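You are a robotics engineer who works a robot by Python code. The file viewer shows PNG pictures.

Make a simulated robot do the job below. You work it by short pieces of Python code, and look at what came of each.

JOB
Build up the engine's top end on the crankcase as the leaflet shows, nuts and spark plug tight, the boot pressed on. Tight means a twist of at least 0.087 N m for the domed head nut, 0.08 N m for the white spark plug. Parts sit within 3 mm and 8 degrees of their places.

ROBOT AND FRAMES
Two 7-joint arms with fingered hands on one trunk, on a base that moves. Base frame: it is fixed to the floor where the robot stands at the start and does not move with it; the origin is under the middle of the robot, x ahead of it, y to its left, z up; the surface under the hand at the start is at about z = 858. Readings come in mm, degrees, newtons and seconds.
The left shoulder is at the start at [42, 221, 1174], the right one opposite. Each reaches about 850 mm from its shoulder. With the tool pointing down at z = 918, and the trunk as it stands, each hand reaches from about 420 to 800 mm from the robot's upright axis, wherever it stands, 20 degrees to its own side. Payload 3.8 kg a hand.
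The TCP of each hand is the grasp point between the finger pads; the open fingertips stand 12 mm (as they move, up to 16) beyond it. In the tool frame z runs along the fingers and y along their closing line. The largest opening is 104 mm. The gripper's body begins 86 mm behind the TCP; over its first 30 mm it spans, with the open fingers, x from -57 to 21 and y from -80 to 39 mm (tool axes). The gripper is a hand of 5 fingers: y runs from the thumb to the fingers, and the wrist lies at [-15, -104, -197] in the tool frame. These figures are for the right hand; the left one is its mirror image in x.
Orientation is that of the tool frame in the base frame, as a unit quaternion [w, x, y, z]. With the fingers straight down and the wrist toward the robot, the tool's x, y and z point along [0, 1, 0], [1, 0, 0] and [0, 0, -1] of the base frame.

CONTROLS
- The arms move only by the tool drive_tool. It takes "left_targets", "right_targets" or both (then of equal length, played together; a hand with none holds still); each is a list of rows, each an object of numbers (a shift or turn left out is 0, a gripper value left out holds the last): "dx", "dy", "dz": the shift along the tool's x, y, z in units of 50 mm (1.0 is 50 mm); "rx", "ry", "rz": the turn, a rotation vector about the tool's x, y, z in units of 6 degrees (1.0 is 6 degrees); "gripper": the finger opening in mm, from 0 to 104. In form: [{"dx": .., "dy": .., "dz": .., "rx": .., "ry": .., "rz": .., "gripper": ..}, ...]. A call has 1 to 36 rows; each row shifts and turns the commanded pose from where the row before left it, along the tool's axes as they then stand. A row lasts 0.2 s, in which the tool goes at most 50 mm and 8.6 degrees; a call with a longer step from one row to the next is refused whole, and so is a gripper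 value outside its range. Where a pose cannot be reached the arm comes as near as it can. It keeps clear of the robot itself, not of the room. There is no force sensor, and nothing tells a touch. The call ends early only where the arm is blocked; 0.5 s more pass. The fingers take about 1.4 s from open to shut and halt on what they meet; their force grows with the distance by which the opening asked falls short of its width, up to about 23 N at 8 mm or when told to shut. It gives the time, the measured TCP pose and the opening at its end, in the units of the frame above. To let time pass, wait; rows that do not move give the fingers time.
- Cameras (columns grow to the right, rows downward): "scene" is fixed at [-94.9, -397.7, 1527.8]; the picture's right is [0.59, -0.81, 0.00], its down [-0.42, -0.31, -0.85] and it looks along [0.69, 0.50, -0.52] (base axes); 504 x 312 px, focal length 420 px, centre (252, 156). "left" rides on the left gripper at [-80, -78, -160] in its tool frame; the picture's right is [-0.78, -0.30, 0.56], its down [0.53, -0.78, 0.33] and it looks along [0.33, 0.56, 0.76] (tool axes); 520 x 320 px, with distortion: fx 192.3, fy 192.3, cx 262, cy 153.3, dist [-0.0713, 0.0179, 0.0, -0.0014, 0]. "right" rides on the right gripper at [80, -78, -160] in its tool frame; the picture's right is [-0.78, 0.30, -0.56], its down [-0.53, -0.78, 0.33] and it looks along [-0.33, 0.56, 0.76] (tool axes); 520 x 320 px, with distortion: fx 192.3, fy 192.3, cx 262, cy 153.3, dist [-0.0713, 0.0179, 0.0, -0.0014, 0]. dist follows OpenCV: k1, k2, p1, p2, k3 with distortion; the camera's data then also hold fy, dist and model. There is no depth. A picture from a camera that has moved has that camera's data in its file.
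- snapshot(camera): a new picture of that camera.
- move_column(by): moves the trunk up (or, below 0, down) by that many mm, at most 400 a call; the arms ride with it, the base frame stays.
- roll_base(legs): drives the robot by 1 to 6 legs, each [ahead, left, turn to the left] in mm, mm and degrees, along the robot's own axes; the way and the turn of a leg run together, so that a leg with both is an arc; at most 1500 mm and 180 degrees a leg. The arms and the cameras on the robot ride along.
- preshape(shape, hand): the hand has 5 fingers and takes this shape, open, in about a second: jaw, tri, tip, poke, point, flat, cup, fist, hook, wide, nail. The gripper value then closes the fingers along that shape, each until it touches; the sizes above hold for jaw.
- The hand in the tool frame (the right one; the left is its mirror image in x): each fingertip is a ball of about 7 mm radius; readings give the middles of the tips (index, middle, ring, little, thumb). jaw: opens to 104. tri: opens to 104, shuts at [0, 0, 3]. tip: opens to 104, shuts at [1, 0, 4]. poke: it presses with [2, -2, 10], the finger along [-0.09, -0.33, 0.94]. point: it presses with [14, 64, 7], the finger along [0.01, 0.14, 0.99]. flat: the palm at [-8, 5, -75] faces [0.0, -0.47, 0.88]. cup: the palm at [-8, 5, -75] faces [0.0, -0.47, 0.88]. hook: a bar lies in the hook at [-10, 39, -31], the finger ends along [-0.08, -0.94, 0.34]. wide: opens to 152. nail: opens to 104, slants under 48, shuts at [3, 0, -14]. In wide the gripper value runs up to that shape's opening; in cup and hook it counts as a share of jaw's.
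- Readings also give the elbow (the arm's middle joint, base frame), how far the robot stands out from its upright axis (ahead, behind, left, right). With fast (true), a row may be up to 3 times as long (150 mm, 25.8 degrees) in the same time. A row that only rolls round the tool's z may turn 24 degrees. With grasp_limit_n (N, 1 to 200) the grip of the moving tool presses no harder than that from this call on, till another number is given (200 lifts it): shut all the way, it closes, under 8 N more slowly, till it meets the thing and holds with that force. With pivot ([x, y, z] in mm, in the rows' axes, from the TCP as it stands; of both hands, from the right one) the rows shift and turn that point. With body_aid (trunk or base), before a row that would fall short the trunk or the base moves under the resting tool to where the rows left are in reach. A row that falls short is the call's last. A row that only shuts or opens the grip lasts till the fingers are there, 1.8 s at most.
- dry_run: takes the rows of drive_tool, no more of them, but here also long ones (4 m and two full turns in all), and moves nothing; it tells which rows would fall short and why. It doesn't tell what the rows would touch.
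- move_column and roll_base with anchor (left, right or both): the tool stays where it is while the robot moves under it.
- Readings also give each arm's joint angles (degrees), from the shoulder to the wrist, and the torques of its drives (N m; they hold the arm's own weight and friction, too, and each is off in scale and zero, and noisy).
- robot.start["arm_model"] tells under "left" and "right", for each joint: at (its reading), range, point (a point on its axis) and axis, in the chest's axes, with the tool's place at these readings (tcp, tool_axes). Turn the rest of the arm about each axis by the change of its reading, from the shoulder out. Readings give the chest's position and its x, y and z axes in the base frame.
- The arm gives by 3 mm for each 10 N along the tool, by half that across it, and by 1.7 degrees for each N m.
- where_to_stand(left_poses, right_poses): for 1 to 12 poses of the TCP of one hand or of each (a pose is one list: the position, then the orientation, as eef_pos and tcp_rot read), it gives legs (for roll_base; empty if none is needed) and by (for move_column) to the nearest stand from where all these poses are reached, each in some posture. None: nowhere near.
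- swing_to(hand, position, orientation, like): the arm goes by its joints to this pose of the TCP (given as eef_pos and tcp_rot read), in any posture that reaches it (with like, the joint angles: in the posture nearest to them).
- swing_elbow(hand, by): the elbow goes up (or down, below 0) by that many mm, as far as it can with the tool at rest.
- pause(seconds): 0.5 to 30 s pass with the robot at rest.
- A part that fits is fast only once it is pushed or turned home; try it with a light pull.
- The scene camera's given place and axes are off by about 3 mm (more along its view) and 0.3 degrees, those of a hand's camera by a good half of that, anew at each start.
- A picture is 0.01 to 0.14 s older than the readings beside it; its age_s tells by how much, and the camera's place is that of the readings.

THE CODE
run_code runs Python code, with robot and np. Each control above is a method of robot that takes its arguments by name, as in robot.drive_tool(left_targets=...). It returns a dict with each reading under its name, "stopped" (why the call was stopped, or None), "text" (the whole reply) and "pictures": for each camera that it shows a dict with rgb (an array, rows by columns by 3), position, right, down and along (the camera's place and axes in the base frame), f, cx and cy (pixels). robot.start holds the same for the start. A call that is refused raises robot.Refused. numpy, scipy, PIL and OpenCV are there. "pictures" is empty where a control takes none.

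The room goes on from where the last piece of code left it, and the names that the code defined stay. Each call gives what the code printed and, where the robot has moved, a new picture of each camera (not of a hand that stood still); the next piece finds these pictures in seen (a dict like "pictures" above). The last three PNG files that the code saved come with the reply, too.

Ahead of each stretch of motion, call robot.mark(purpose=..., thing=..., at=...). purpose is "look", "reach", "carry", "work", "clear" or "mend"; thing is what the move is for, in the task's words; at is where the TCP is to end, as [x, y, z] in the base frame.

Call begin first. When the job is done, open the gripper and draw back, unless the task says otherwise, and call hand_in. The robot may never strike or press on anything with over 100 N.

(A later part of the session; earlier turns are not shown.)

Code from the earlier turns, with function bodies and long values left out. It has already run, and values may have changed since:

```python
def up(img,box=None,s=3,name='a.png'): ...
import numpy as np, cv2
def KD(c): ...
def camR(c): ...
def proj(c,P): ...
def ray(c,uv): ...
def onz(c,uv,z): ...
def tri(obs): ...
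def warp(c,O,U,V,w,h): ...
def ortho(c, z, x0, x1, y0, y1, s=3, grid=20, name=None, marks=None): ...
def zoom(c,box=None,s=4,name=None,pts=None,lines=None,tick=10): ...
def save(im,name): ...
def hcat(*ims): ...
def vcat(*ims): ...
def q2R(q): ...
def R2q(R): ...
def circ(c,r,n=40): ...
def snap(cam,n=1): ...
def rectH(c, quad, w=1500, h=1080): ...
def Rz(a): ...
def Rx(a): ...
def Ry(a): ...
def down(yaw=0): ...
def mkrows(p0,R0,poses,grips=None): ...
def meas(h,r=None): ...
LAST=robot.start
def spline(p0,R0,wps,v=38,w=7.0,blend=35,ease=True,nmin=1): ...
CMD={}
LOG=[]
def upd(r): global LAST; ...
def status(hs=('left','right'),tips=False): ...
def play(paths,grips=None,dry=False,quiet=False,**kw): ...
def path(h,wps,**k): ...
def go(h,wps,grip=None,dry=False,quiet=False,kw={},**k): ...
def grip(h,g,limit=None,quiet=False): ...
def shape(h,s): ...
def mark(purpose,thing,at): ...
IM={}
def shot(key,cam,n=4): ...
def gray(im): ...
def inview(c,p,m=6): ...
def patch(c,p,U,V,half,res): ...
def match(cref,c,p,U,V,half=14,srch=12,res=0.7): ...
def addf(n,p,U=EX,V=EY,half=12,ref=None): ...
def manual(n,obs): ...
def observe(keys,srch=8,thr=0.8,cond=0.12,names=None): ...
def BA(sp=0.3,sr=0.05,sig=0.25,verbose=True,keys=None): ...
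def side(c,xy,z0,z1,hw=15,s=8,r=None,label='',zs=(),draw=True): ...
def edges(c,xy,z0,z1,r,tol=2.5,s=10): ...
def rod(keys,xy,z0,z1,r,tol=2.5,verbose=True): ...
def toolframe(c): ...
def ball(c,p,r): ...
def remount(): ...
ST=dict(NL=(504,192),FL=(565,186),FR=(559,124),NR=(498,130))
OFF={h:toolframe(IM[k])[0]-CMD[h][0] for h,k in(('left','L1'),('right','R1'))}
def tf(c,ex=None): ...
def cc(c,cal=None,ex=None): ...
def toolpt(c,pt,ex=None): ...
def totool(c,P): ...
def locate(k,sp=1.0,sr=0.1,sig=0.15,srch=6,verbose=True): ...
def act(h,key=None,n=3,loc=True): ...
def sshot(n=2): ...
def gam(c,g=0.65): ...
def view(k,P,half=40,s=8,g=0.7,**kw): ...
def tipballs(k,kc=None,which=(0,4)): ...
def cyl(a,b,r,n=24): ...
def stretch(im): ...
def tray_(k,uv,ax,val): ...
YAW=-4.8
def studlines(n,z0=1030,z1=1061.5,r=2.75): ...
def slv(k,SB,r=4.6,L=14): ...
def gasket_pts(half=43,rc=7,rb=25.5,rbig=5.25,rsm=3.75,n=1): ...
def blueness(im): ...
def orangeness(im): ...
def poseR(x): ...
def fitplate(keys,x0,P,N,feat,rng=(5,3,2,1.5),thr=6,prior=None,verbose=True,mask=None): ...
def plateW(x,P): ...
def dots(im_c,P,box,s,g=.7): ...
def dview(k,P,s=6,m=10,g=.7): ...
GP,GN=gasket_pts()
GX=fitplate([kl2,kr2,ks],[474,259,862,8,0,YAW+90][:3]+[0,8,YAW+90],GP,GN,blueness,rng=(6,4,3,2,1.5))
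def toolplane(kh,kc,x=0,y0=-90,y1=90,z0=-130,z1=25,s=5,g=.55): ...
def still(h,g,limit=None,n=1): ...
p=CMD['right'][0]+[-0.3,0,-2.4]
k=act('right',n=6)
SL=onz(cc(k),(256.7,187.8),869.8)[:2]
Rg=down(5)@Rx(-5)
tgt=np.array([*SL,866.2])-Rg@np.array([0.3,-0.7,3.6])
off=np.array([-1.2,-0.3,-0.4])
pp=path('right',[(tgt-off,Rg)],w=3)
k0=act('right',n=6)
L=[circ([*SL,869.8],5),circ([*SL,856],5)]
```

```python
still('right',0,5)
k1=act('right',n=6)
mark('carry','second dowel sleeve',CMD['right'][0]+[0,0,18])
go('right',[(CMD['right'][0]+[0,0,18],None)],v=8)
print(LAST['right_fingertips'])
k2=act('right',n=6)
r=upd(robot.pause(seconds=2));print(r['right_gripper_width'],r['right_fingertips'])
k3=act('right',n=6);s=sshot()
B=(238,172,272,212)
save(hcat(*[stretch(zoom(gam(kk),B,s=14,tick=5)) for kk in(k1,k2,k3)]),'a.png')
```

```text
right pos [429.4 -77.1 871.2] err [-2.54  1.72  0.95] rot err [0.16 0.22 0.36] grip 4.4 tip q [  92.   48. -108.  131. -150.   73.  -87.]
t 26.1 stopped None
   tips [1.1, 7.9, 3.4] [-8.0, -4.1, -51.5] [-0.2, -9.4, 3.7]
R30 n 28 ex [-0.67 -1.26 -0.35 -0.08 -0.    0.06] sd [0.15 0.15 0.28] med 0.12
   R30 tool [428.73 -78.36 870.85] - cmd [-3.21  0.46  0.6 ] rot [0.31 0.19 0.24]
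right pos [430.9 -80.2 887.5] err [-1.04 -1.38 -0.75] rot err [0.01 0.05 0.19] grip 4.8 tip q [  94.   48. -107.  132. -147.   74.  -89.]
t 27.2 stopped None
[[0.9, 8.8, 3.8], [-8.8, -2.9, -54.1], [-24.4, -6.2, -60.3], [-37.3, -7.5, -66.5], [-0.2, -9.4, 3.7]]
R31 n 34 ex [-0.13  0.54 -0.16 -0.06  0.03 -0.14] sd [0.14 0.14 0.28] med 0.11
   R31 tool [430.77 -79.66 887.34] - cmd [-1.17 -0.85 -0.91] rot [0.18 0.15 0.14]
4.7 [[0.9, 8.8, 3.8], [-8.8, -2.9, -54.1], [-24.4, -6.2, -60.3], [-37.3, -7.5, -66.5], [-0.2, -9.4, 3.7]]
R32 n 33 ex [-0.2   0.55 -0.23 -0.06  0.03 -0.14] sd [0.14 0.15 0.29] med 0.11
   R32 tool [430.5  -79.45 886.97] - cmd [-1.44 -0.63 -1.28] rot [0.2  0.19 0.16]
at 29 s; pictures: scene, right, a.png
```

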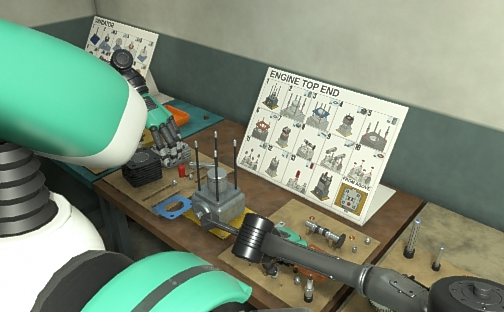

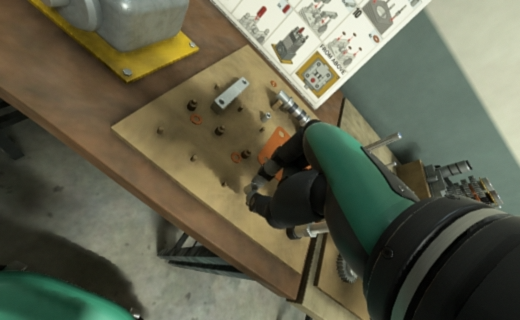

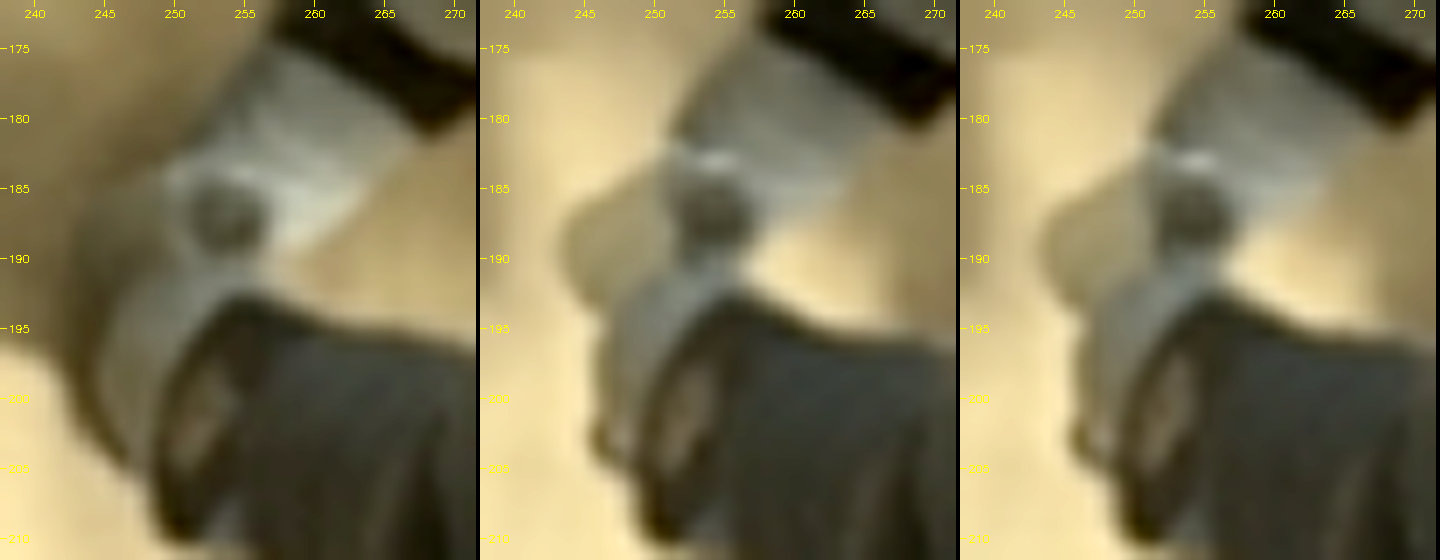

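```python
def shift(ka,kb,box):
    x0,y0,x1,y1=box
    a=cv2.resize(gray(IM[ka]['rgb'])[y0:y1,x0:x1],None,fx=8,fy=8,interpolation=cv2.INTER_CUBIC)
    b=cv2.resize(gray(IM[kb]['rgb'])[y0-3:y1+3,x0-3:x1+3],None,fx=8,fy=8,interpolation=cv2.INTER_CUBIC)
    m=cv2.matchTemplate(b,a,cv2.TM_CCOEFF_NORMED);j,i=np.unravel_index(m.argmax(),m.shape)
    f=lambda l,c,r:(l-r)/(2*(l-2*c+r))
    try: return round((i+f(*m[j,i-1:i+2]))/8-3,2),round((j+f(*m[j-1:j+2,i]))/8-3,2),round(float(m.max()),3)
    except Exception: return None
print(shift(k2,k3,(241,184,249,194)),shift(k2,k3,(250,182,258,191)),shift(k2,k3,(247,200,256,211)))
for z in(-1,0,1,2,3): print(z,tray_(k3,(254.4,186.7),2,z),tray_(k3,(247.2,189.4),2,z+14))
print(tray_('R25',(256.1,190.8),2,1),tray_('R26',(256.5,189),2,1.2),tray_('R27',(256.3,188.8),2,.2),tray_('R29',(256.7,186.3),2,.4),tray_('R30',(253.7,187),2,1))
top=tray_(k3,(254.4,186.7),2,0.8);bot=tray_(k3,(247.2,189.4),2,14.8)
L=cyl(toolpt(IM[k3],top),toolpt(IM[k3],bot),5)
save(hcat(view(k3,toolpt(IM[k3],top),20,16,lines=L+tipballs(k3)),view(s,toolpt(IM[k3],top),16,20,lines=L+tipballs(k3,s))),'a.png')
```

```text
(np.float64(0.04), np.float64(0.04), 0.995) (np.float64(-0.08), np.float64(0.03), 0.99) (np.float64(0.0), np.float64(-0.05), 0.998)
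-1 [ 4.08  0.04 -1.  ] [ 4.19 -0.21 13.  ]
0 [3.6  0.52 0.  ] [ 3.75  0.24 14.  ]
1 [3.12 1.   1.  ] [ 3.32  0.68 15.  ]
2 [2.64 1.49 2.  ] [ 2.88  1.12 16.  ]
3 [2.17 1.97 3.  ] [ 2.44  1.57 17.  ]
[-0.25 -1.91  1.  ] [-0.09  0.12  1.2 ] [ 0.7  -0.28  0.2 ] [1.13 2.43 0.4 ] [3.74 0.32 1.  ]
at 29 s; pictures: a.png
```

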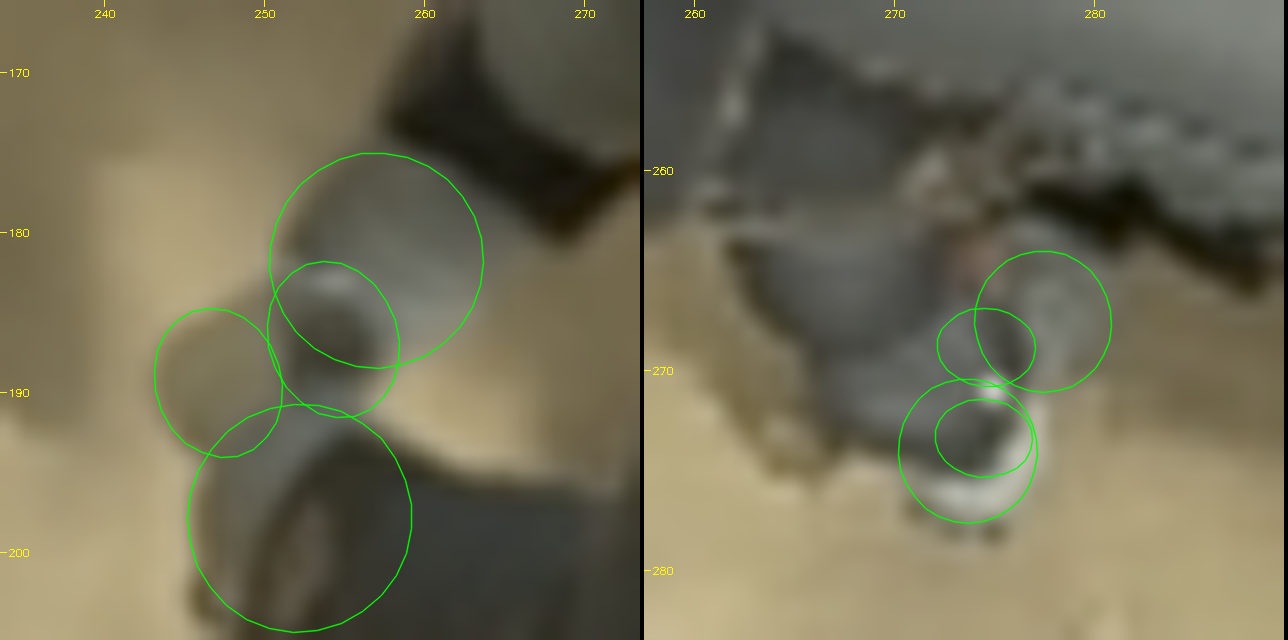

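```python
SB=np.array([3.4,0.6,14.8]);STP=np.array([3.2,0.9,0.8])
Rn=down(YAW)@Rx(-2)
tgt=np.array([*ST['NL'],1062+6])-Rn@SB
mark('carry','second dowel sleeve',tgt)
off=np.array([-2,0.3,-0.4])
go('right',[((450,-50,1000),None),((485,80,1100),Rn),((tgt[0]+1,tgt[1]-20,1100),Rn),(tgt-off,Rn)],blend=60,v=30)
print(LAST['right_fingertips'])
kr=act('right',n=6);kl=act('left',n=6);ks=sshot()
print(shift(k3,kr,(250,182,258,191)))
def slv(k,SB,STP,r=5): return cyl(toolpt(IM[k],SB),toolpt(IM[k],STP),r)
print('bottom',toolpt(IM[kr],SB),'top',toolpt(IM[kr],STP),'stud',ST['NL'])
L=studlines('NL')+slv(kr,SB,STP)
Pn=[*ST['NL'],1068]
save(hcat(view(kr,Pn,24,12,lines=L),view(kl,Pn,22,13,lines=L),view(ks,Pn,15,16,lines=L)),'a.png')
save(hcat(*[side(gam(k),ST['NL'],1040,1095,hw=20,s=12,r=[2.75,5],label=k) for k in(kr,kl,ks)]),'b.png')
```

```text
right pos [ 500.7  188.1 1082.9] err [-1.54  1.03 -0.27] rot err [-0.17 -0.18  0.18] grip 2.1 tip q [ 112.  -11.  -88.   70. -115.   91.  -95.]
t 32.7 stopped None
[[2.2, 4.9, 2.8], [-8.7, -3.2, -55.4], [-24.8, -5.6, -62.8], [-35.8, -6.7, -68.0], [0.8, -7.9, 0.9]]
R34 n 83 ex [ 1.03 -1.01  0.14 -0.02  0.12 -0.06] sd [0.21 0.23 0.25] med 0.10
   R34 tool [ 501.73  187.09 1083.04] - cmd [-0.5   0.02 -0.13] rot [ 0.13 -0.09  0.02]
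L35 n 39 ex [ 0.15  0.12 -0.52  0.    0.02  0.05] sd [0.39 0.31 0.38] med 0.10
   L35 tool [480.25 315.32 999.98] - cmd [ 0.25 -0.68 -0.02] rot [ 0.03 -0.34  0.02]
None
bottom [ 503.15  190.42 1068.28] top [ 502.93  190.2  1082.28] stud [501.63 190.66]
at 33 s; pictures: scene, right, a.png, b.png
```

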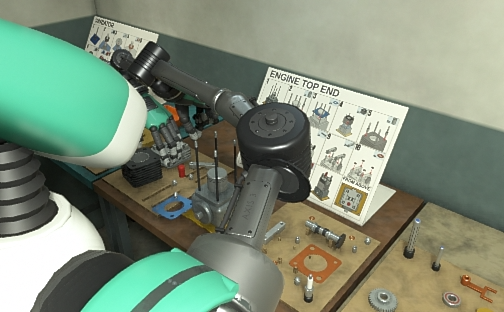

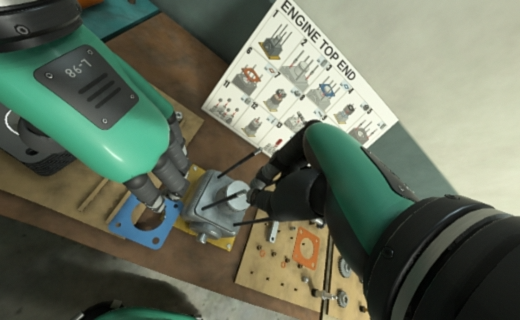

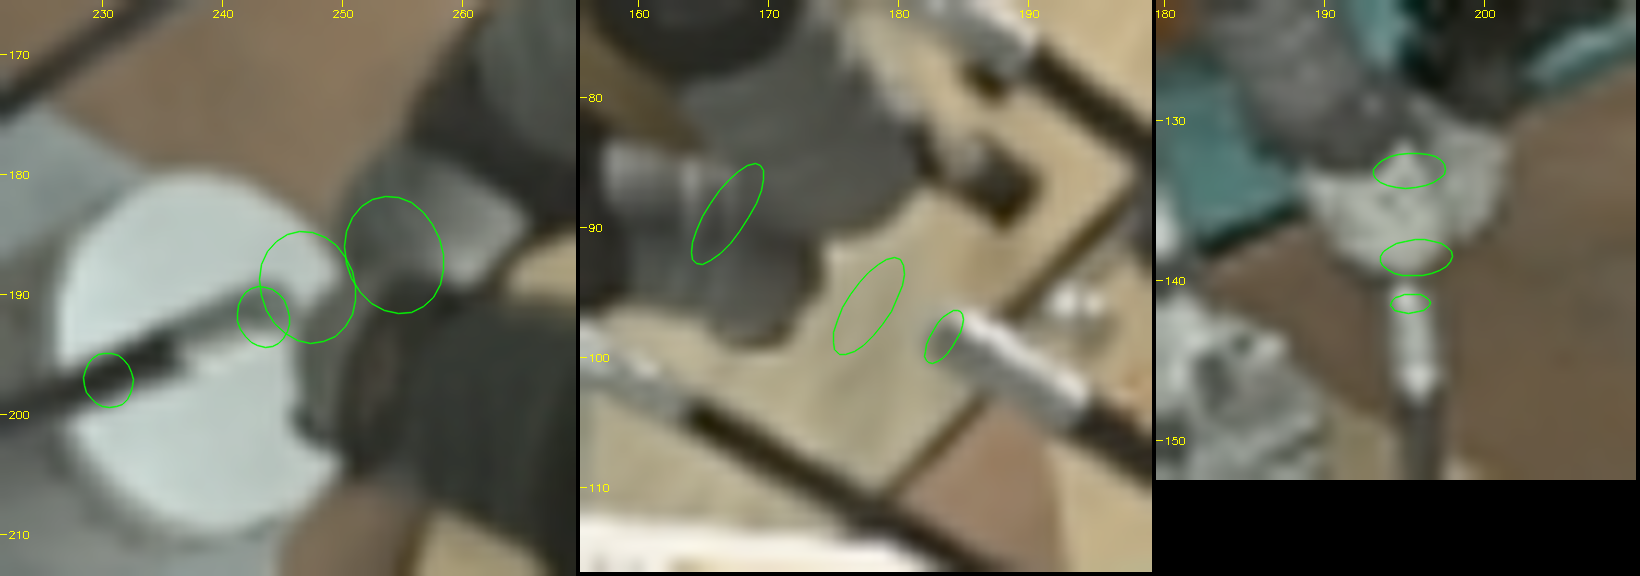

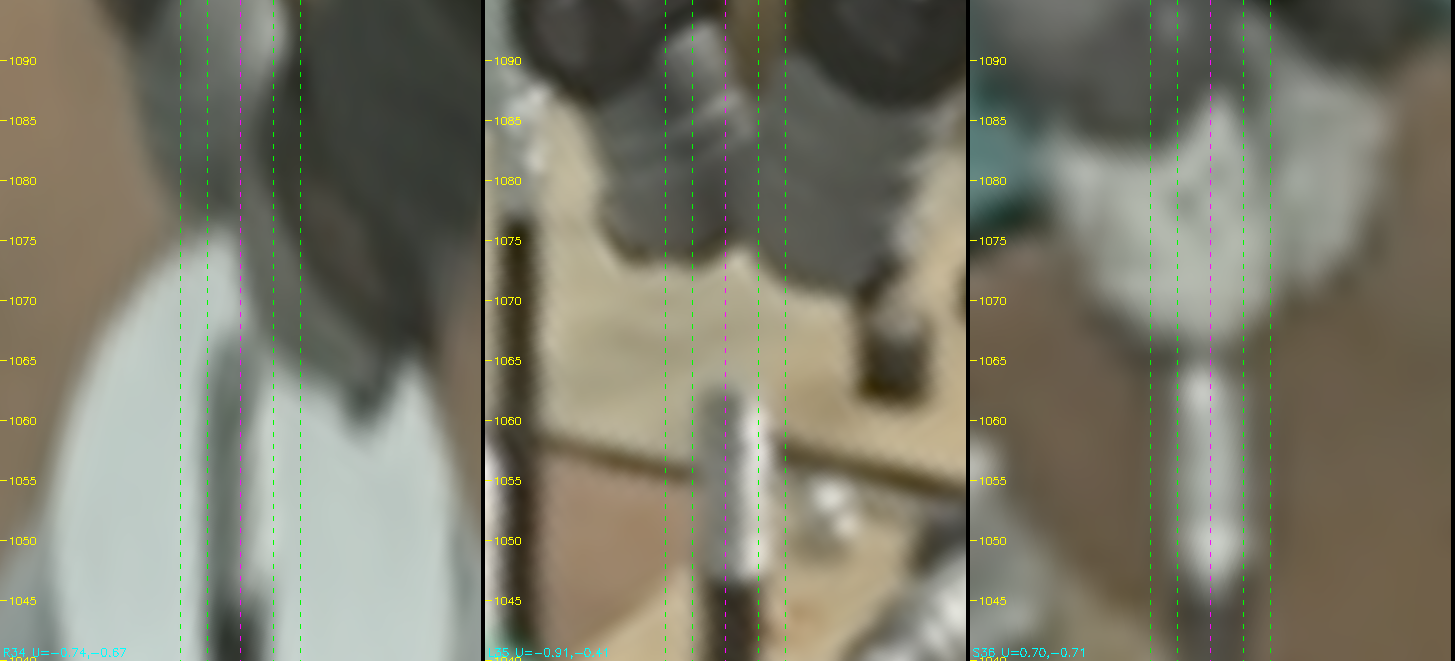

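```python
def diffim(a,b):
    A=IM[a]['rgb'].astype(np.float32);B=IM[b]['rgb'].astype(np.float32)
    B*=np.median(A.reshape(-1,3),0)/np.median(B.reshape(-1,3),0)
    return np.clip(128+(A-B)*2,0,255).astype(np.uint8)
save(cv2.resize(diffim(kl,'L21'),None,fx=3,fy=3,interpolation=cv2.INTER_CUBIC),'a.png')
save(cv2.resize(diffim(ks,'S20'),None,fx=3,fy=3,interpolation=cv2.INTER_CUBIC),'b.png')
save(zoom(gam(kr,.8),(90,100,370,320),s=5,tick=20),'c.png')
```

```text
at 33 s; pictures: a.png, b.png, c.png
```

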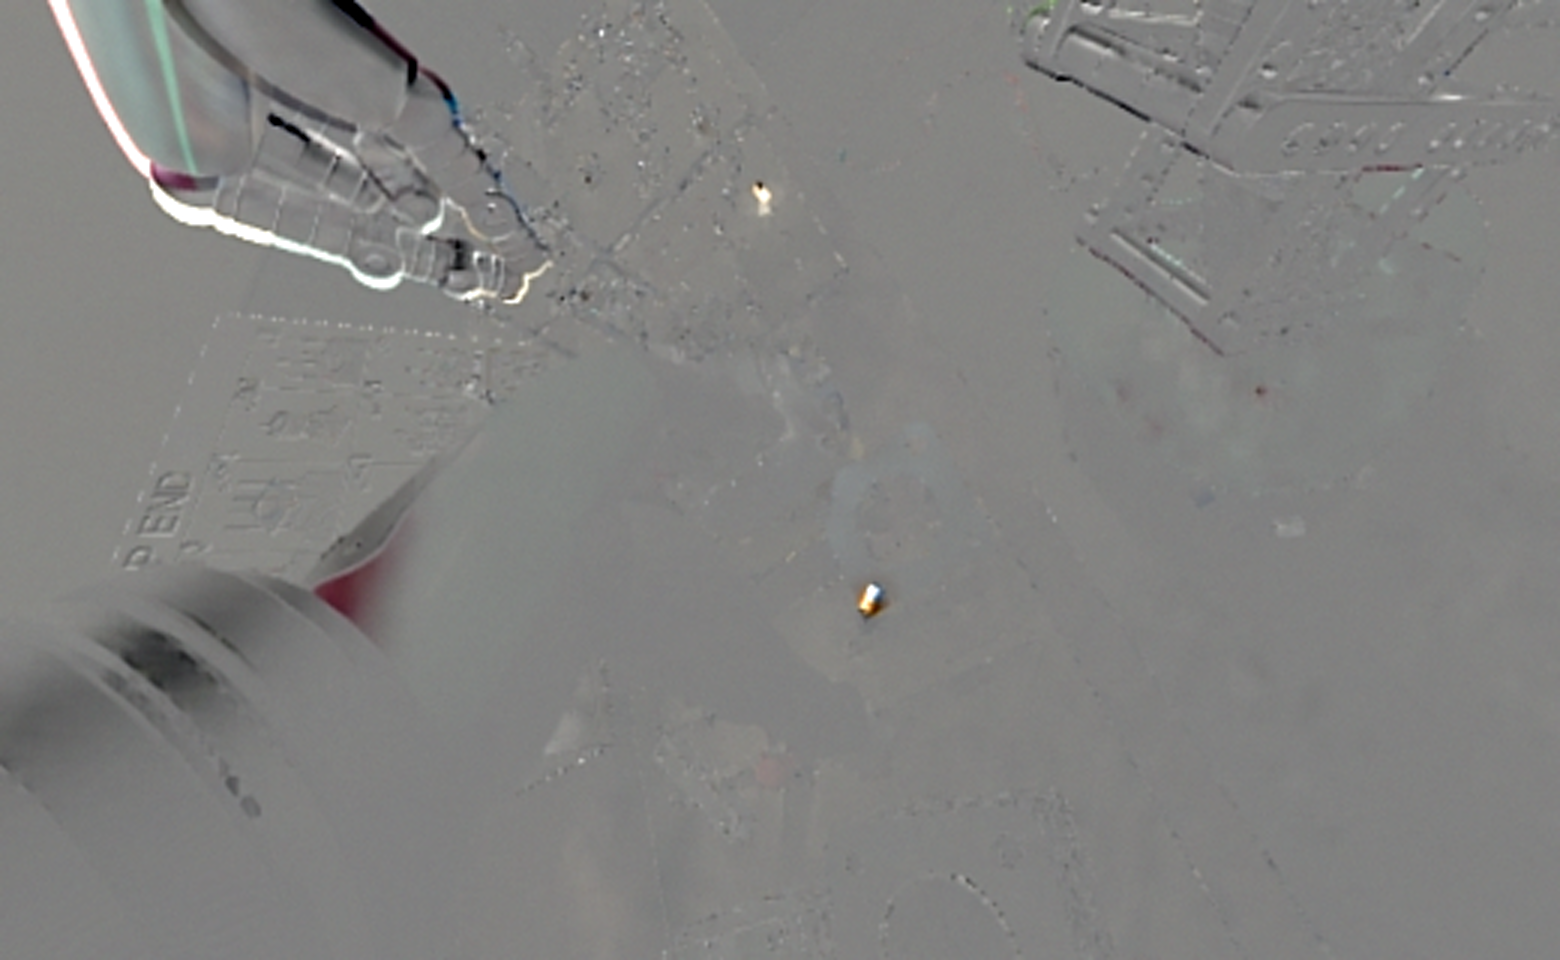

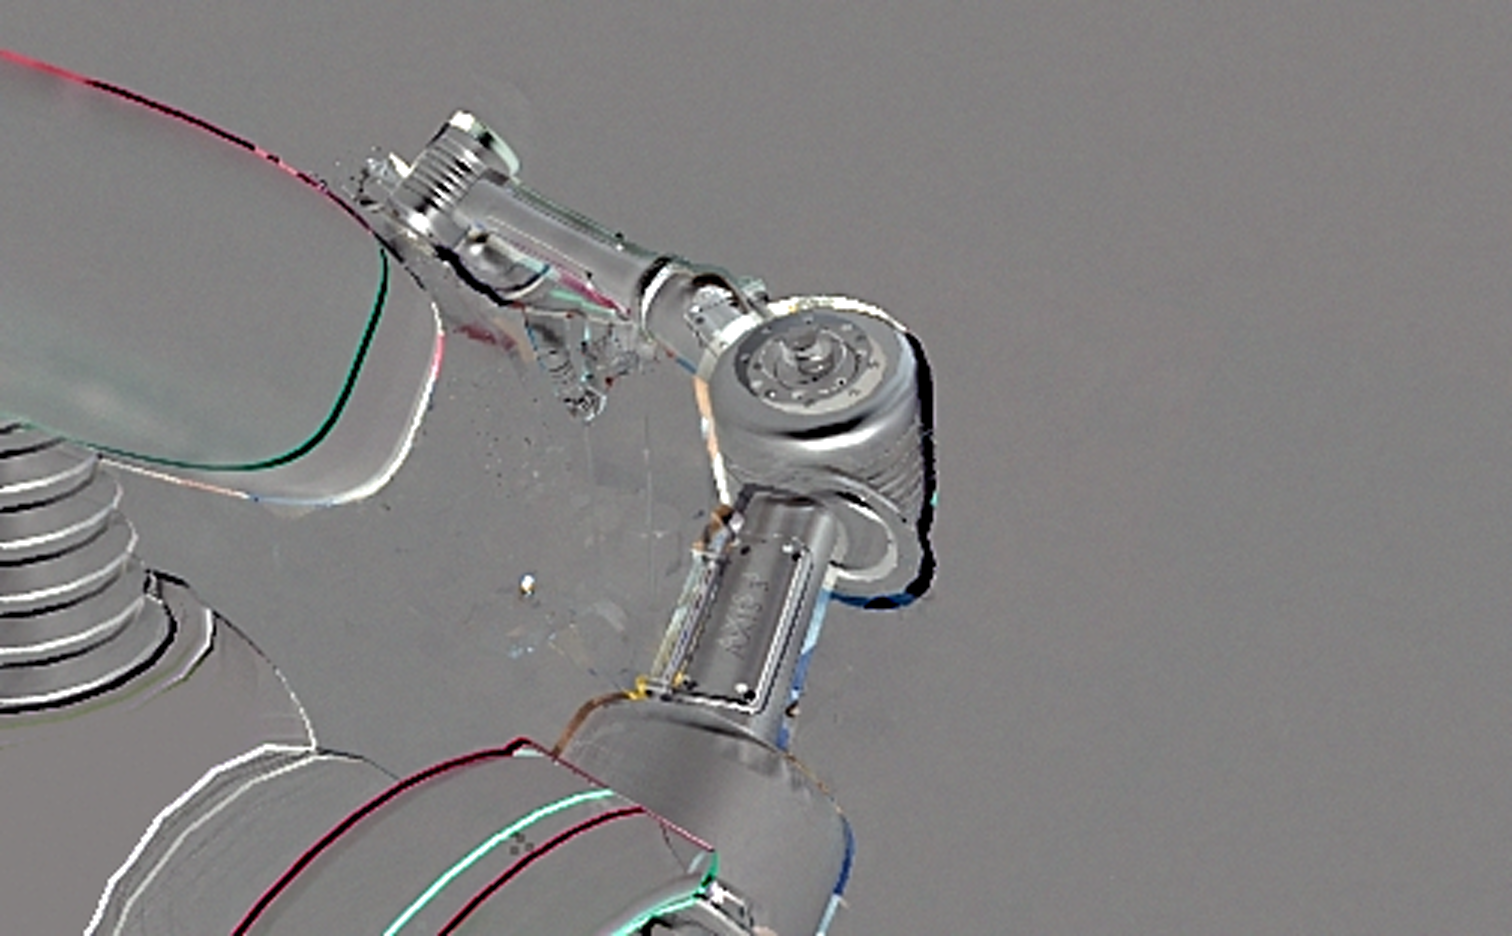

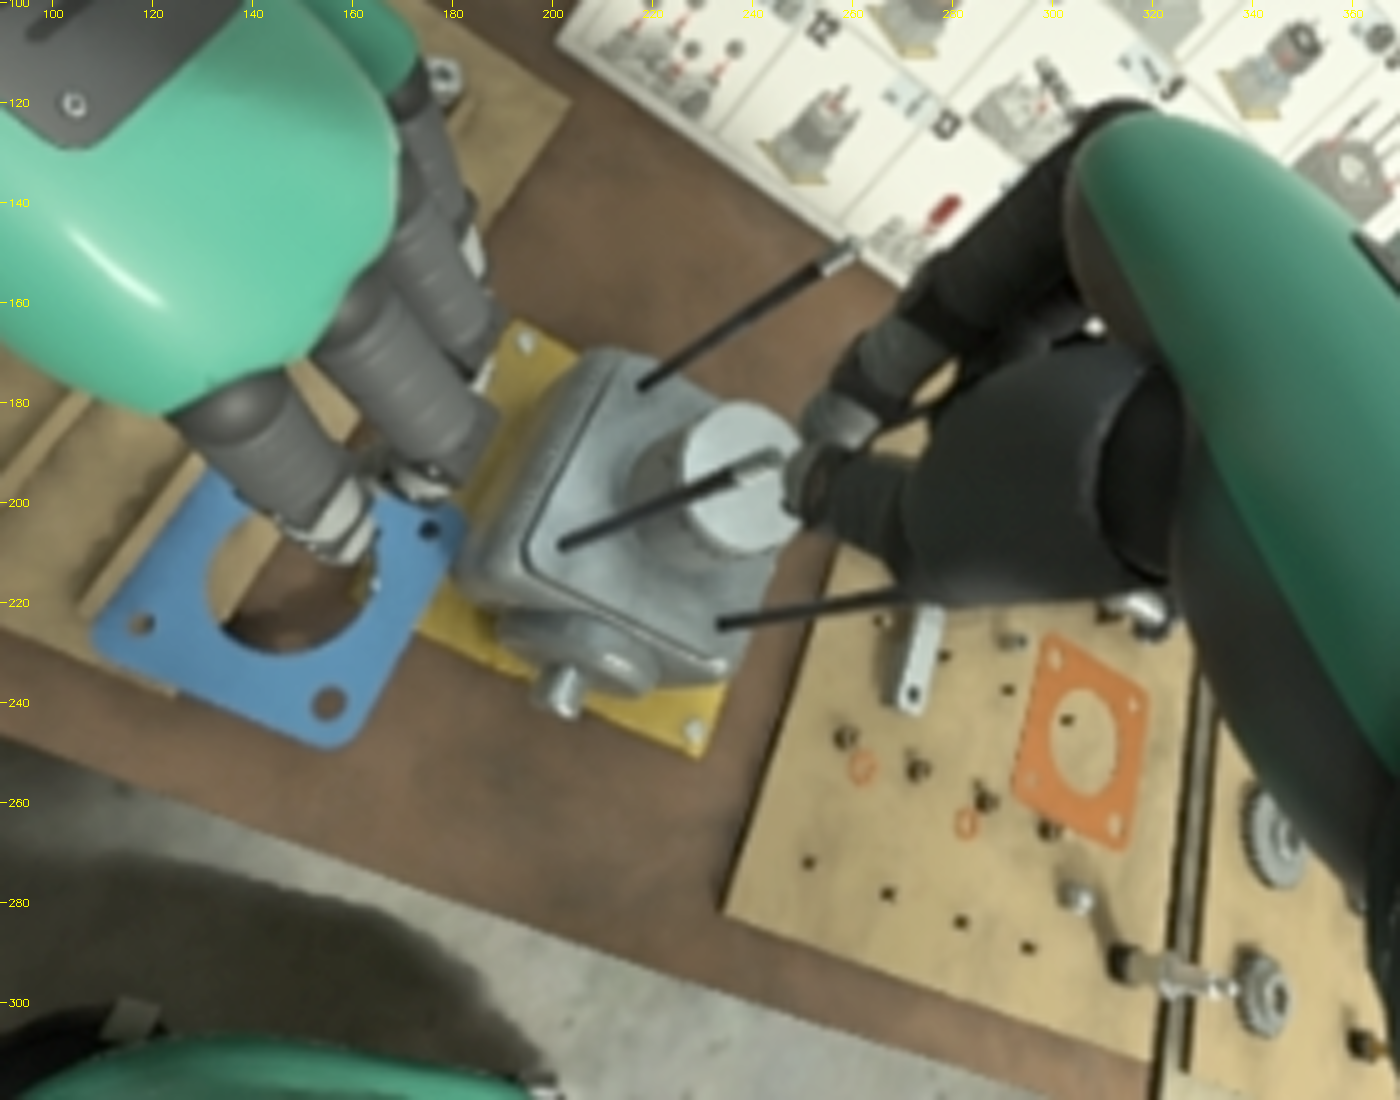

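```python
kl=act('left',n=16);ks=sshot(6)
GX2=fitplate([kl,kr,ks],GX,GP,GN,blueness,rng=(3,2,1.5))
a=zoom(gam(kl,.7),(272,168,312,215),s=16,tick=5)
b=zoom(gam(ks,.8),(162,183,192,210),s=24,tick=5)
save(hcat(a,b),'a.png')
p,e=tri([(cc(kl),(290.3,199.5)),(cc(ks),(175.3,194.6))]);print(p,e)
save(hcat(*[ortho(gam(k,.8),p[2],480,535,260,315,s=13,grid=10) for k in(kl,ks)]),'b.png')
for q,Q in spline(np.array([431.9,-78.8,888.2]),Rg,[((450,-50,1000),None),((485,80,1100),Rn),((tgt[0]+1,tgt[1]-20,1100),Rn),(tgt-off,Rn)],blend=60,v=30): print(q)
```

```text
L37 n 39 ex [ 0.15  0.12 -0.52  0.    0.02  0.05] sd [0.39 0.31 0.38] med 0.11
   L37 tool [480.25 315.32 999.98] - cmd [ 0.25 -0.68 -0.02] rot [ 0.03 -0.34  0.02]
plate [473.75 256.8  865.44  -0.54   8.6   85.08] n [('L37', 134), ('R34', 100), ('S38', 116)] med 0.29 sd [0.06 0.05 0.1  0.19 0.19 0.11]
[510.05 288.03 864.27] [[-0.6, 0.1], [-0.3, 0.2]]
[434.17 -75.19 902.2 ]
[438.7  -67.98 930.19]
[443.25 -60.58 958.04]
[448.13 -49.91 983.67]
[ 453.45  -34.94 1006.38]
[ 459.21  -15.67 1026.14]
[ 465.3     6.83 1043.71]
[ 471.41   29.51 1061.16]
[ 477.51   52.21 1078.54]
[ 483.44   76.31 1091.9 ]
[ 489.09  102.64 1098.88]
[ 494.48  131.02 1100.  ]
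[ 499.78  159.7  1099.78]
[ 501.84  179.29 1089.82]
[ 502.24  187.07 1083.17]
at 33 s; pictures: a.png, b.png
```

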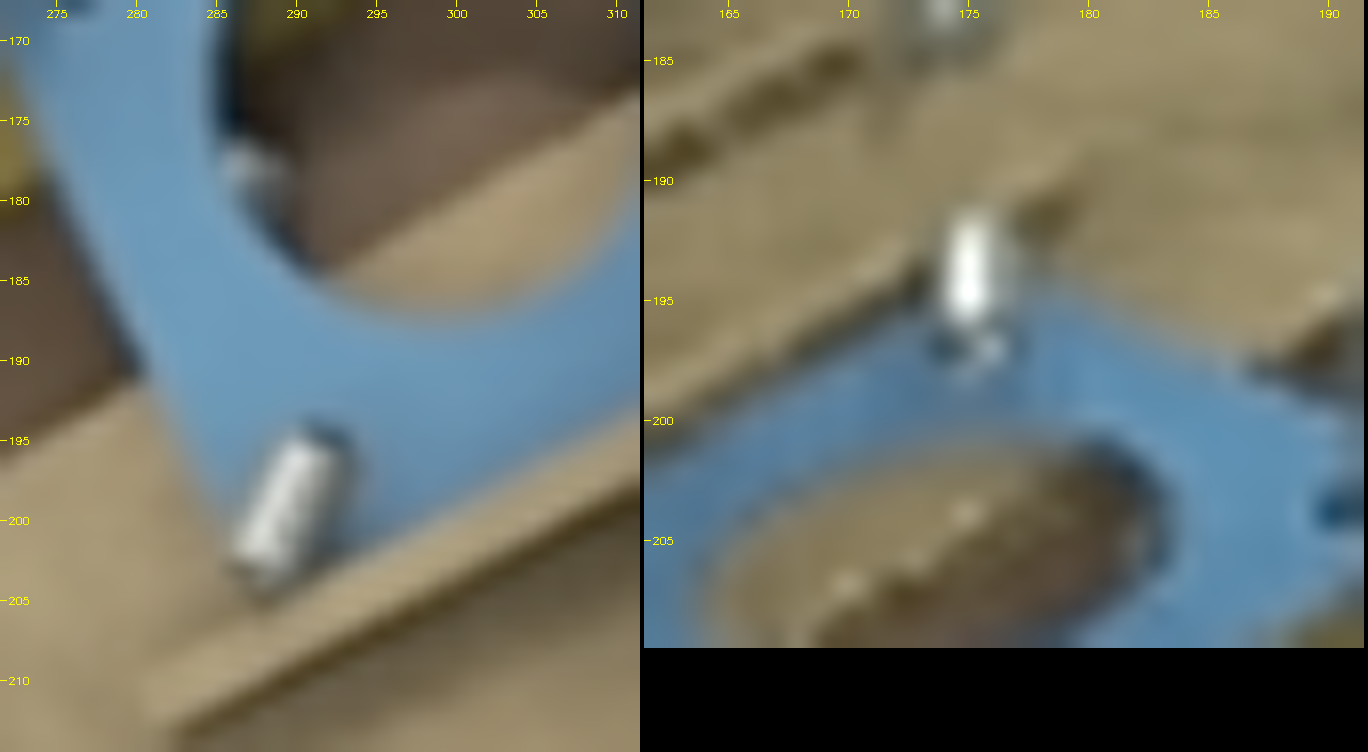

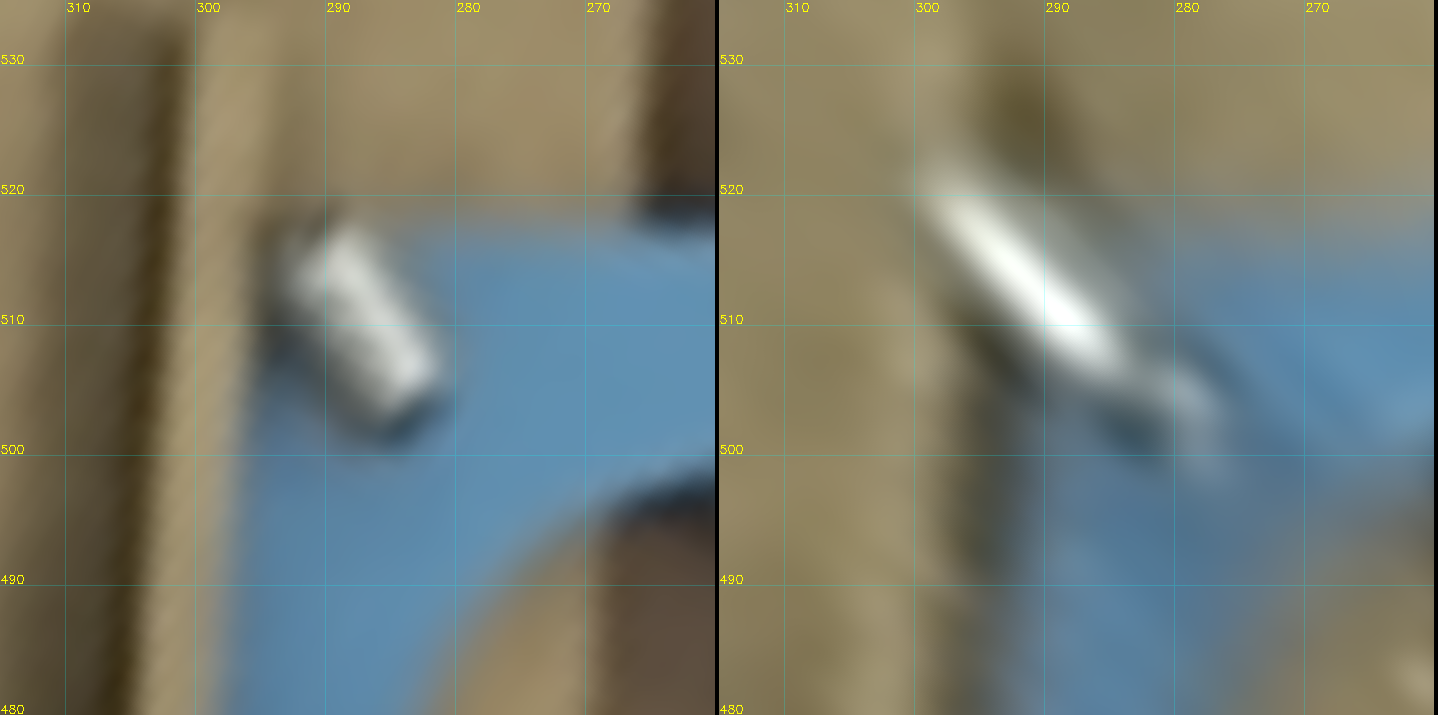

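```python
for l in LOG: print(l['time_s'],l['chest position'],l['chest axes'][0][2],l['right_gripper_width'],l['right_fingertips'][0],l['right_fingertips'][4])
mark('mend','fallen dowel sleeve',[510,288,930])
shape('left','nail')
r=robot.dry_run(left_targets=[dict(gripper=20)]);print(r['text'])
```

```text
0.9 [3.0, -0.3, 1177.6] -0.1129 103.1 [0.5, 57.0, 3.9] [0.1, -59.2, 2.7]
3.2 [3.0, -0.4, 1177.9] -0.1127 40.8 [0.9, 27.4, 4.1] [0.2, -28.1, 2.6]
4.8 [2.9, -0.3, 1177.9] -0.1126 25.7 [0.7, 21.8, 3.7] [0.1, -22.2, 3.2]
5.3 [3.0, -0.3, 1177.9] -0.1127 26.2 [0.7, 21.8, 3.7] [0.1, -22.2, 3.2]
7.1 [3.3, -0.3, 1177.6] -0.1132 26.2 [0.7, 21.8, 3.7] [0.1, -22.2, 3.2]
8.3 [2.9, -0.2, 1177.7] -0.1128 26.2 [0.7, 21.8, 3.7] [0.1, -22.2, 3.2]
9.1 [2.8, -0.4, 1177.7] -0.1127 11.5 [0.2, 13.3, 4.3] [-0.2, -15.3, 2.7]
10.4 [3.0, -0.3, 1177.7] -0.1129 4.3 [1.3, 7.6, 3.5] [-0.2, -11.8, 2.8]
14.6 [1.8, -0.4, 1180.8] -0.1109 0.0 [1.7, 5.4, 3.7] [0.1, -6.7, 2.9]
17.5 [3.8, 0.6, 1177.5] -0.114 20.6 [-0.7, 16.3, 3.7] [0.0, -18.6, 3.1]
18.7 [3.9, 0.6, 1177.5] -0.1141 20.6 [-0.7, 16.3, 3.7] [0.0, -18.6, 3.1]
20.2 [3.8, 0.6, 1177.5] -0.1139 3.8 [0.8, 9.2, 4.4] [0.4, -11.4, 2.7]
22.0 [3.7, 0.4, 1177.6] -0.1137 13.3 [0.3, 13.7, 3.7] [0.3, -15.0, 3.3]
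22.7 [3.7, 0.6, 1177.6] -0.1138 1.1 [1.0, 10.8, 4.8] [-0.4, -9.9, 2.3]
24.8 [2.2, 0.0, 1177.5] -0.1127 14.2 [0.7, 12.1, 3.1] [0.1, -11.6, 2.0]
26.1 [1.9, 0.1, 1177.5] -0.1124 4.4 [1.1, 7.9, 3.4] [-0.2, -9.4, 3.7]
27.2 [2.5, -0.1, 1177.5] -0.113 4.8 [0.9, 8.8, 3.8] [-0.2, -9.4, 3.7]
29.2 [2.5, 0.0, 1177.5] -0.113 4.7 [0.9, 8.8, 3.8] [-0.2, -9.4, 3.7]
32.7 [2.5, 0.1, 1177.5] -0.113 2.1 [2.2, 4.9, 2.8] [0.8, -7.9, 0.9]
left pos [ 480.1  315.3 1000.5] err [ 0.1 -0.7  0.5] rot err [-0.12 -0.11 -0.13] grip 98.1 nail q [ 73.  64. -55.  84. 115. -94. -74.]
   tips [[0.4, 58.1, 1.9], [9.2, -3.1, -42.2], [25.7, -7.5, -50.1], [36.6, -7.9, -55.3], [0.2, -58.8, 2.5]]
t 33.9 stopped None
every row is in reach
left fingertips at the last pose, as now bent (base frame): [[474.0, 258.0, 999.0], [488.0, 319.0, 1047.0], [504.0, 322.0, 1052.0], [516.0, 322.0, 1060.0], [484.0, 376.0, 999.0]]
at 34 s; pictures: scene, left
```

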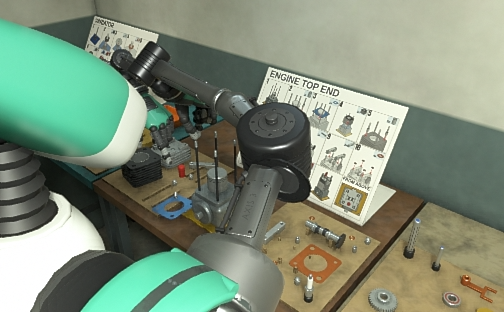

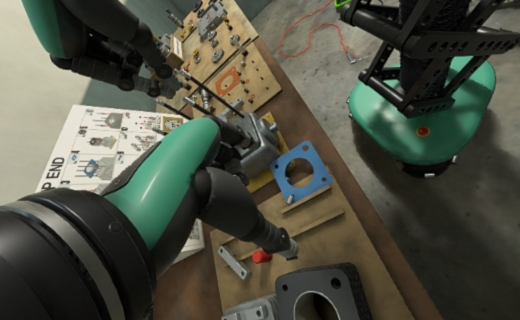

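```python
SL=np.array([553.5,-59.2]);Rg=down(-12)@Rx(-3)
mark('reach','third dowel sleeve',[*SL,905])
shape('right','tri')
pr=path('right',[((505,150,1102),None),((525,40,1070),None),((SL[0]+1,SL[1],965),Rg),((SL[0]+1.5,SL[1],905),Rg)],blend=45,v=36)
play({'right':pr,'left':[CMD['left']]},{'right':[24],'left':[20]})
status(tips=True)
k=act('right',n=6);kl=act('left',n=6);s=sshot()
L=[circ([*SL,869.8],5),circ([*SL,856],5)]
save(hcat(view(k,[*SL,890],35,11,lines=L+tipballs(k,which=(0,1,4))),view(s,[*SL,885],30,12,lines=L+tipballs(k,s,which=(0,1,4)))),'a.png')
t=tf(kl)[0]
save(hcat(view(kl,t,40,10,lines=tipballs(kl)),view(s,t,30,12,lines=tipballs(kl,s))),'b.png')
```

```text
right pos [ 500.8  187.8 1082.7] err [-1.44  0.73 -0.47] rot err [-0.   -0.03  0.18] grip 95.2 tri q [ 112.  -11.  -88.   71. -115.   91.  -95.]
   tips [[6.8, 55.1, 3.3], [-9.7, 51.7, 4.8], [-25.8, -7.0, -55.5], [-36.2, -8.3, -64.6], [0.4, -55.6, 2.8]]
t 35.9 stopped None
right pos [553.6 -59.8 904.5] err [-1.4 -0.6 -0.5] rot err [-0.08  0.16 -0.02] grip 24.8 tri q [  97.   31. -103.  102. -133.   76.  -87.]
left pos [ 480.1  315.3 1000.6] err [ 0.1 -0.7  0.6] rot err [-0.12 -0.11 -0.13] grip 19.5 nail q [ 73.  64. -55.  84. 115. -94. -74.]
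t 39.1 stopped None
left pos [ 480.1  315.3 1000.6] err [ 0.1 -0.7  0.6] rot err [-0.12 -0.11 -0.13] grip 19.5 nail q [ 73.  64. -55.  84. 115. -94. -74.]
   tips [[-3.1, 17.6, -14.0], [8.4, -4.2, -46.7], [25.0, -6.8, -55.0], [35.9, -7.8, -62.2], [-2.1, -17.7, -15.5]]
right pos [553.6 -59.8 904.5] err [-1.4 -0.6 -0.5] rot err [-0.08  0.16 -0.02] grip 24.8 tri q [  97.   31. -103.  102. -133.   76.  -87.]
   tips [[9.0, 19.5, 3.2], [-8.9, 19.3, 3.8], [-24.6, -6.7, -55.1], [-37.3, -8.3, -62.8], [0.1, -19.6, 2.7]]
t 39.1 stopped None
R39 n 28 ex [ 0.72 -0.61  0.46  0.02  0.28  0.01] sd [0.09 0.09 0.23] med 0.13
   R39 tool [554.32 -60.41 904.96] - cmd [-0.68 -1.21 -0.04] rot [ 0.25  0.36 -0.05]
L40 n 40 ex [ 0.39  0.51 -0.44  0.02  0.01 -0.01] sd [0.33 0.29 0.4 ] med 0.10
   L40 tool [ 480.49  315.81 1000.16] - cmd [ 0.49 -0.19  0.16] rot [ 0.05 -0.37 -0.05]
at 39 s; pictures: scene, right, left, a.png, b.png
```

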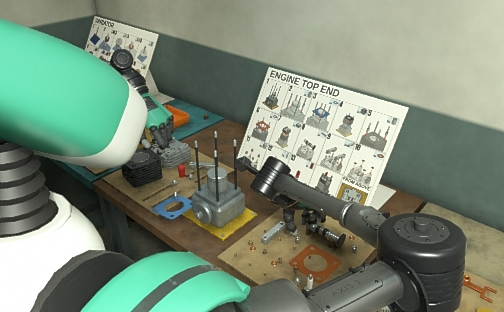

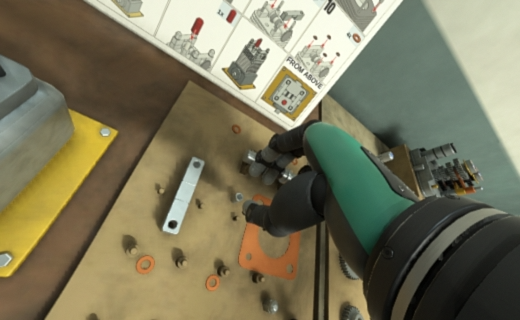

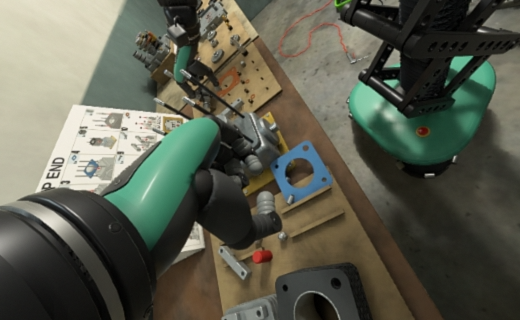

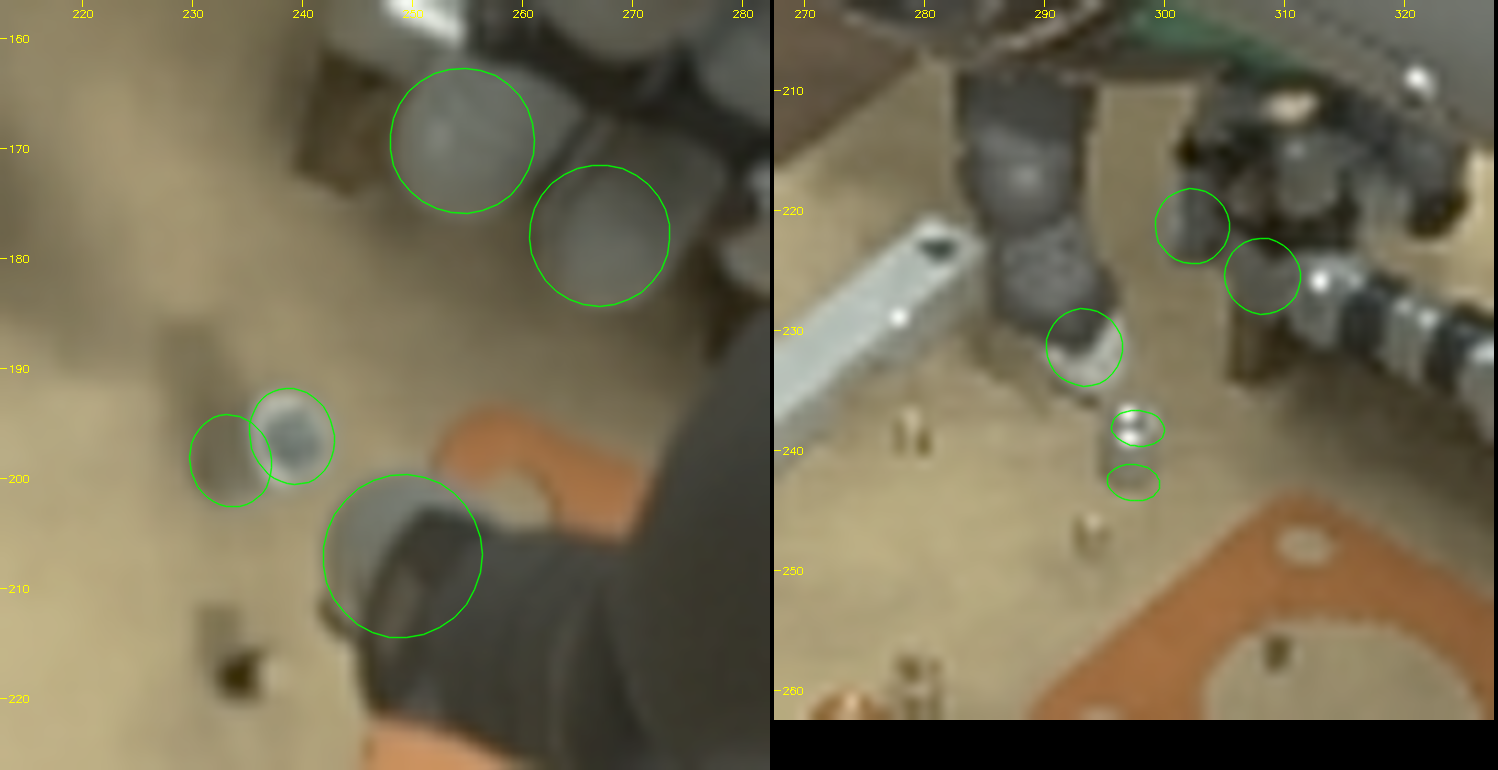

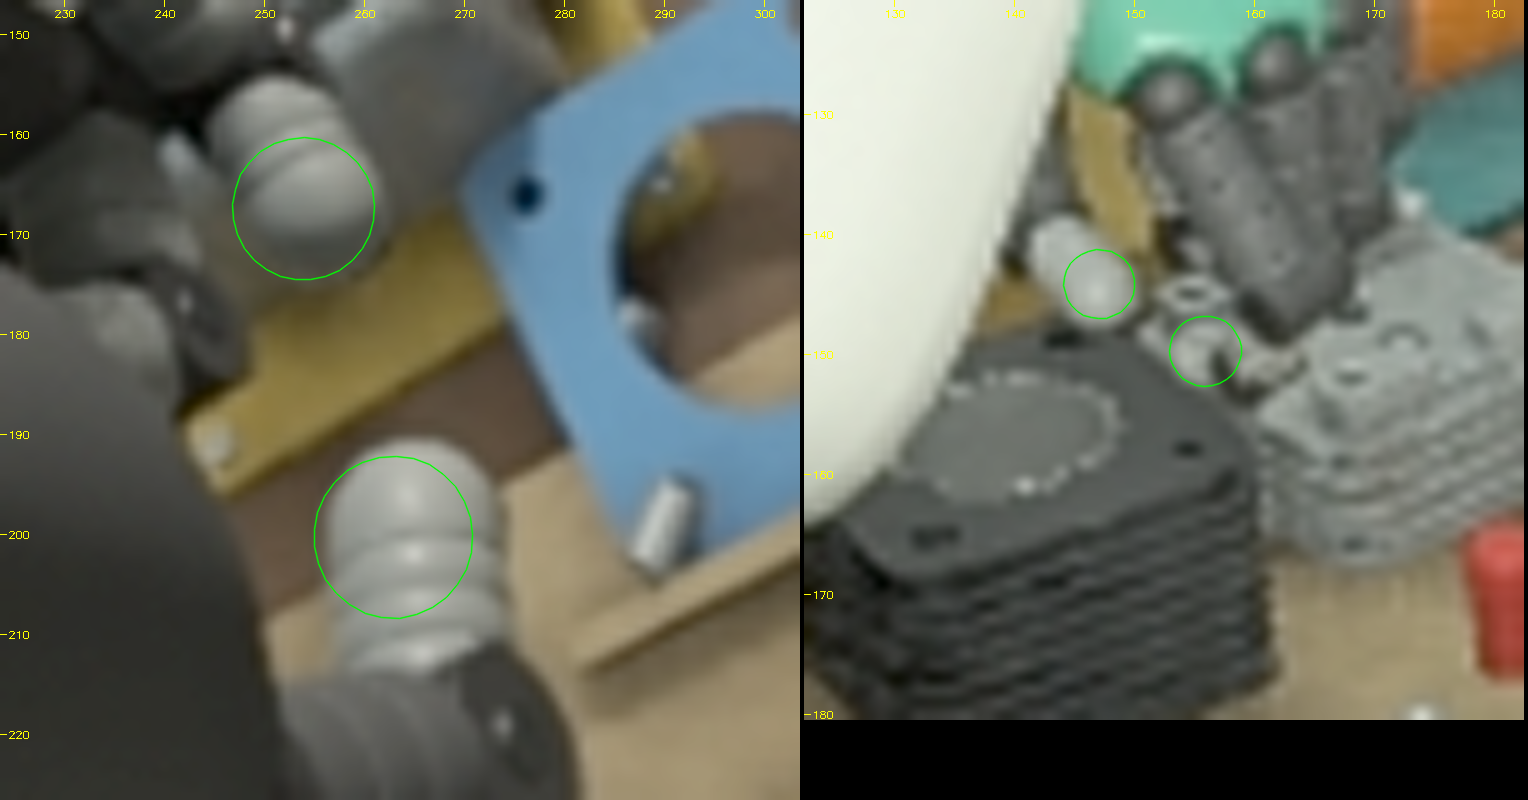

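```python
SL=onz(cc(k),(239.0,196.6),869.8)[:2];print(SL)
tgt=np.array([*SL,866.8])-Rg@np.array([0.1,3.0,3.6]);print(tgt)
mark('reach','third dowel sleeve',tgt)
go('right',[(tgt-OFF['right']+[0,0,14],None),(tgt-OFF['right'],None)],v=11,blend=6,grip=18)
k0=act('right',n=6);print('sleeve in tool',totool(k0,[*SL,867]),LAST['right_fingertips'])
L=[circ([*SL,869.8],5),circ([*SL,856],5)]
save(view(k0,[*SL,868],26,14,lines=L+tipballs(k0,which=(0,1,4))),'a.png')
```

```text
[552.94 -59.2 ]
[549.8  -58.64 870.24]
right pos [549.1 -56.4 870.1] err [-1.38  1.02 -0.18] rot err [ 0.09  0.14 -0.02] grip 19.1 tri q [  94.   30. -105.  101. -137.   75.  -84.]
t 40.5 stopped None
R42 n 22 ex [-0.5  -0.63  0.97  0.02  0.22  0.11] sd [0.12 0.1  0.22] med 0.14
   R42 tool [548.6  -57.03 871.07] - cmd [-1.88  0.39  0.79] rot [ 0.28  0.31 -0.04]
sleeve in tool [-1.23  4.5   4.28] [[8.5, 17.4, 3.9], [-9.9, 15.1, 3.7], [-24.9, -6.7, -56.3], [-36.2, -7.4, -61.6], [-0.3, -14.0, 2.0]]
at 40 s; pictures: scene, right, a.png
```

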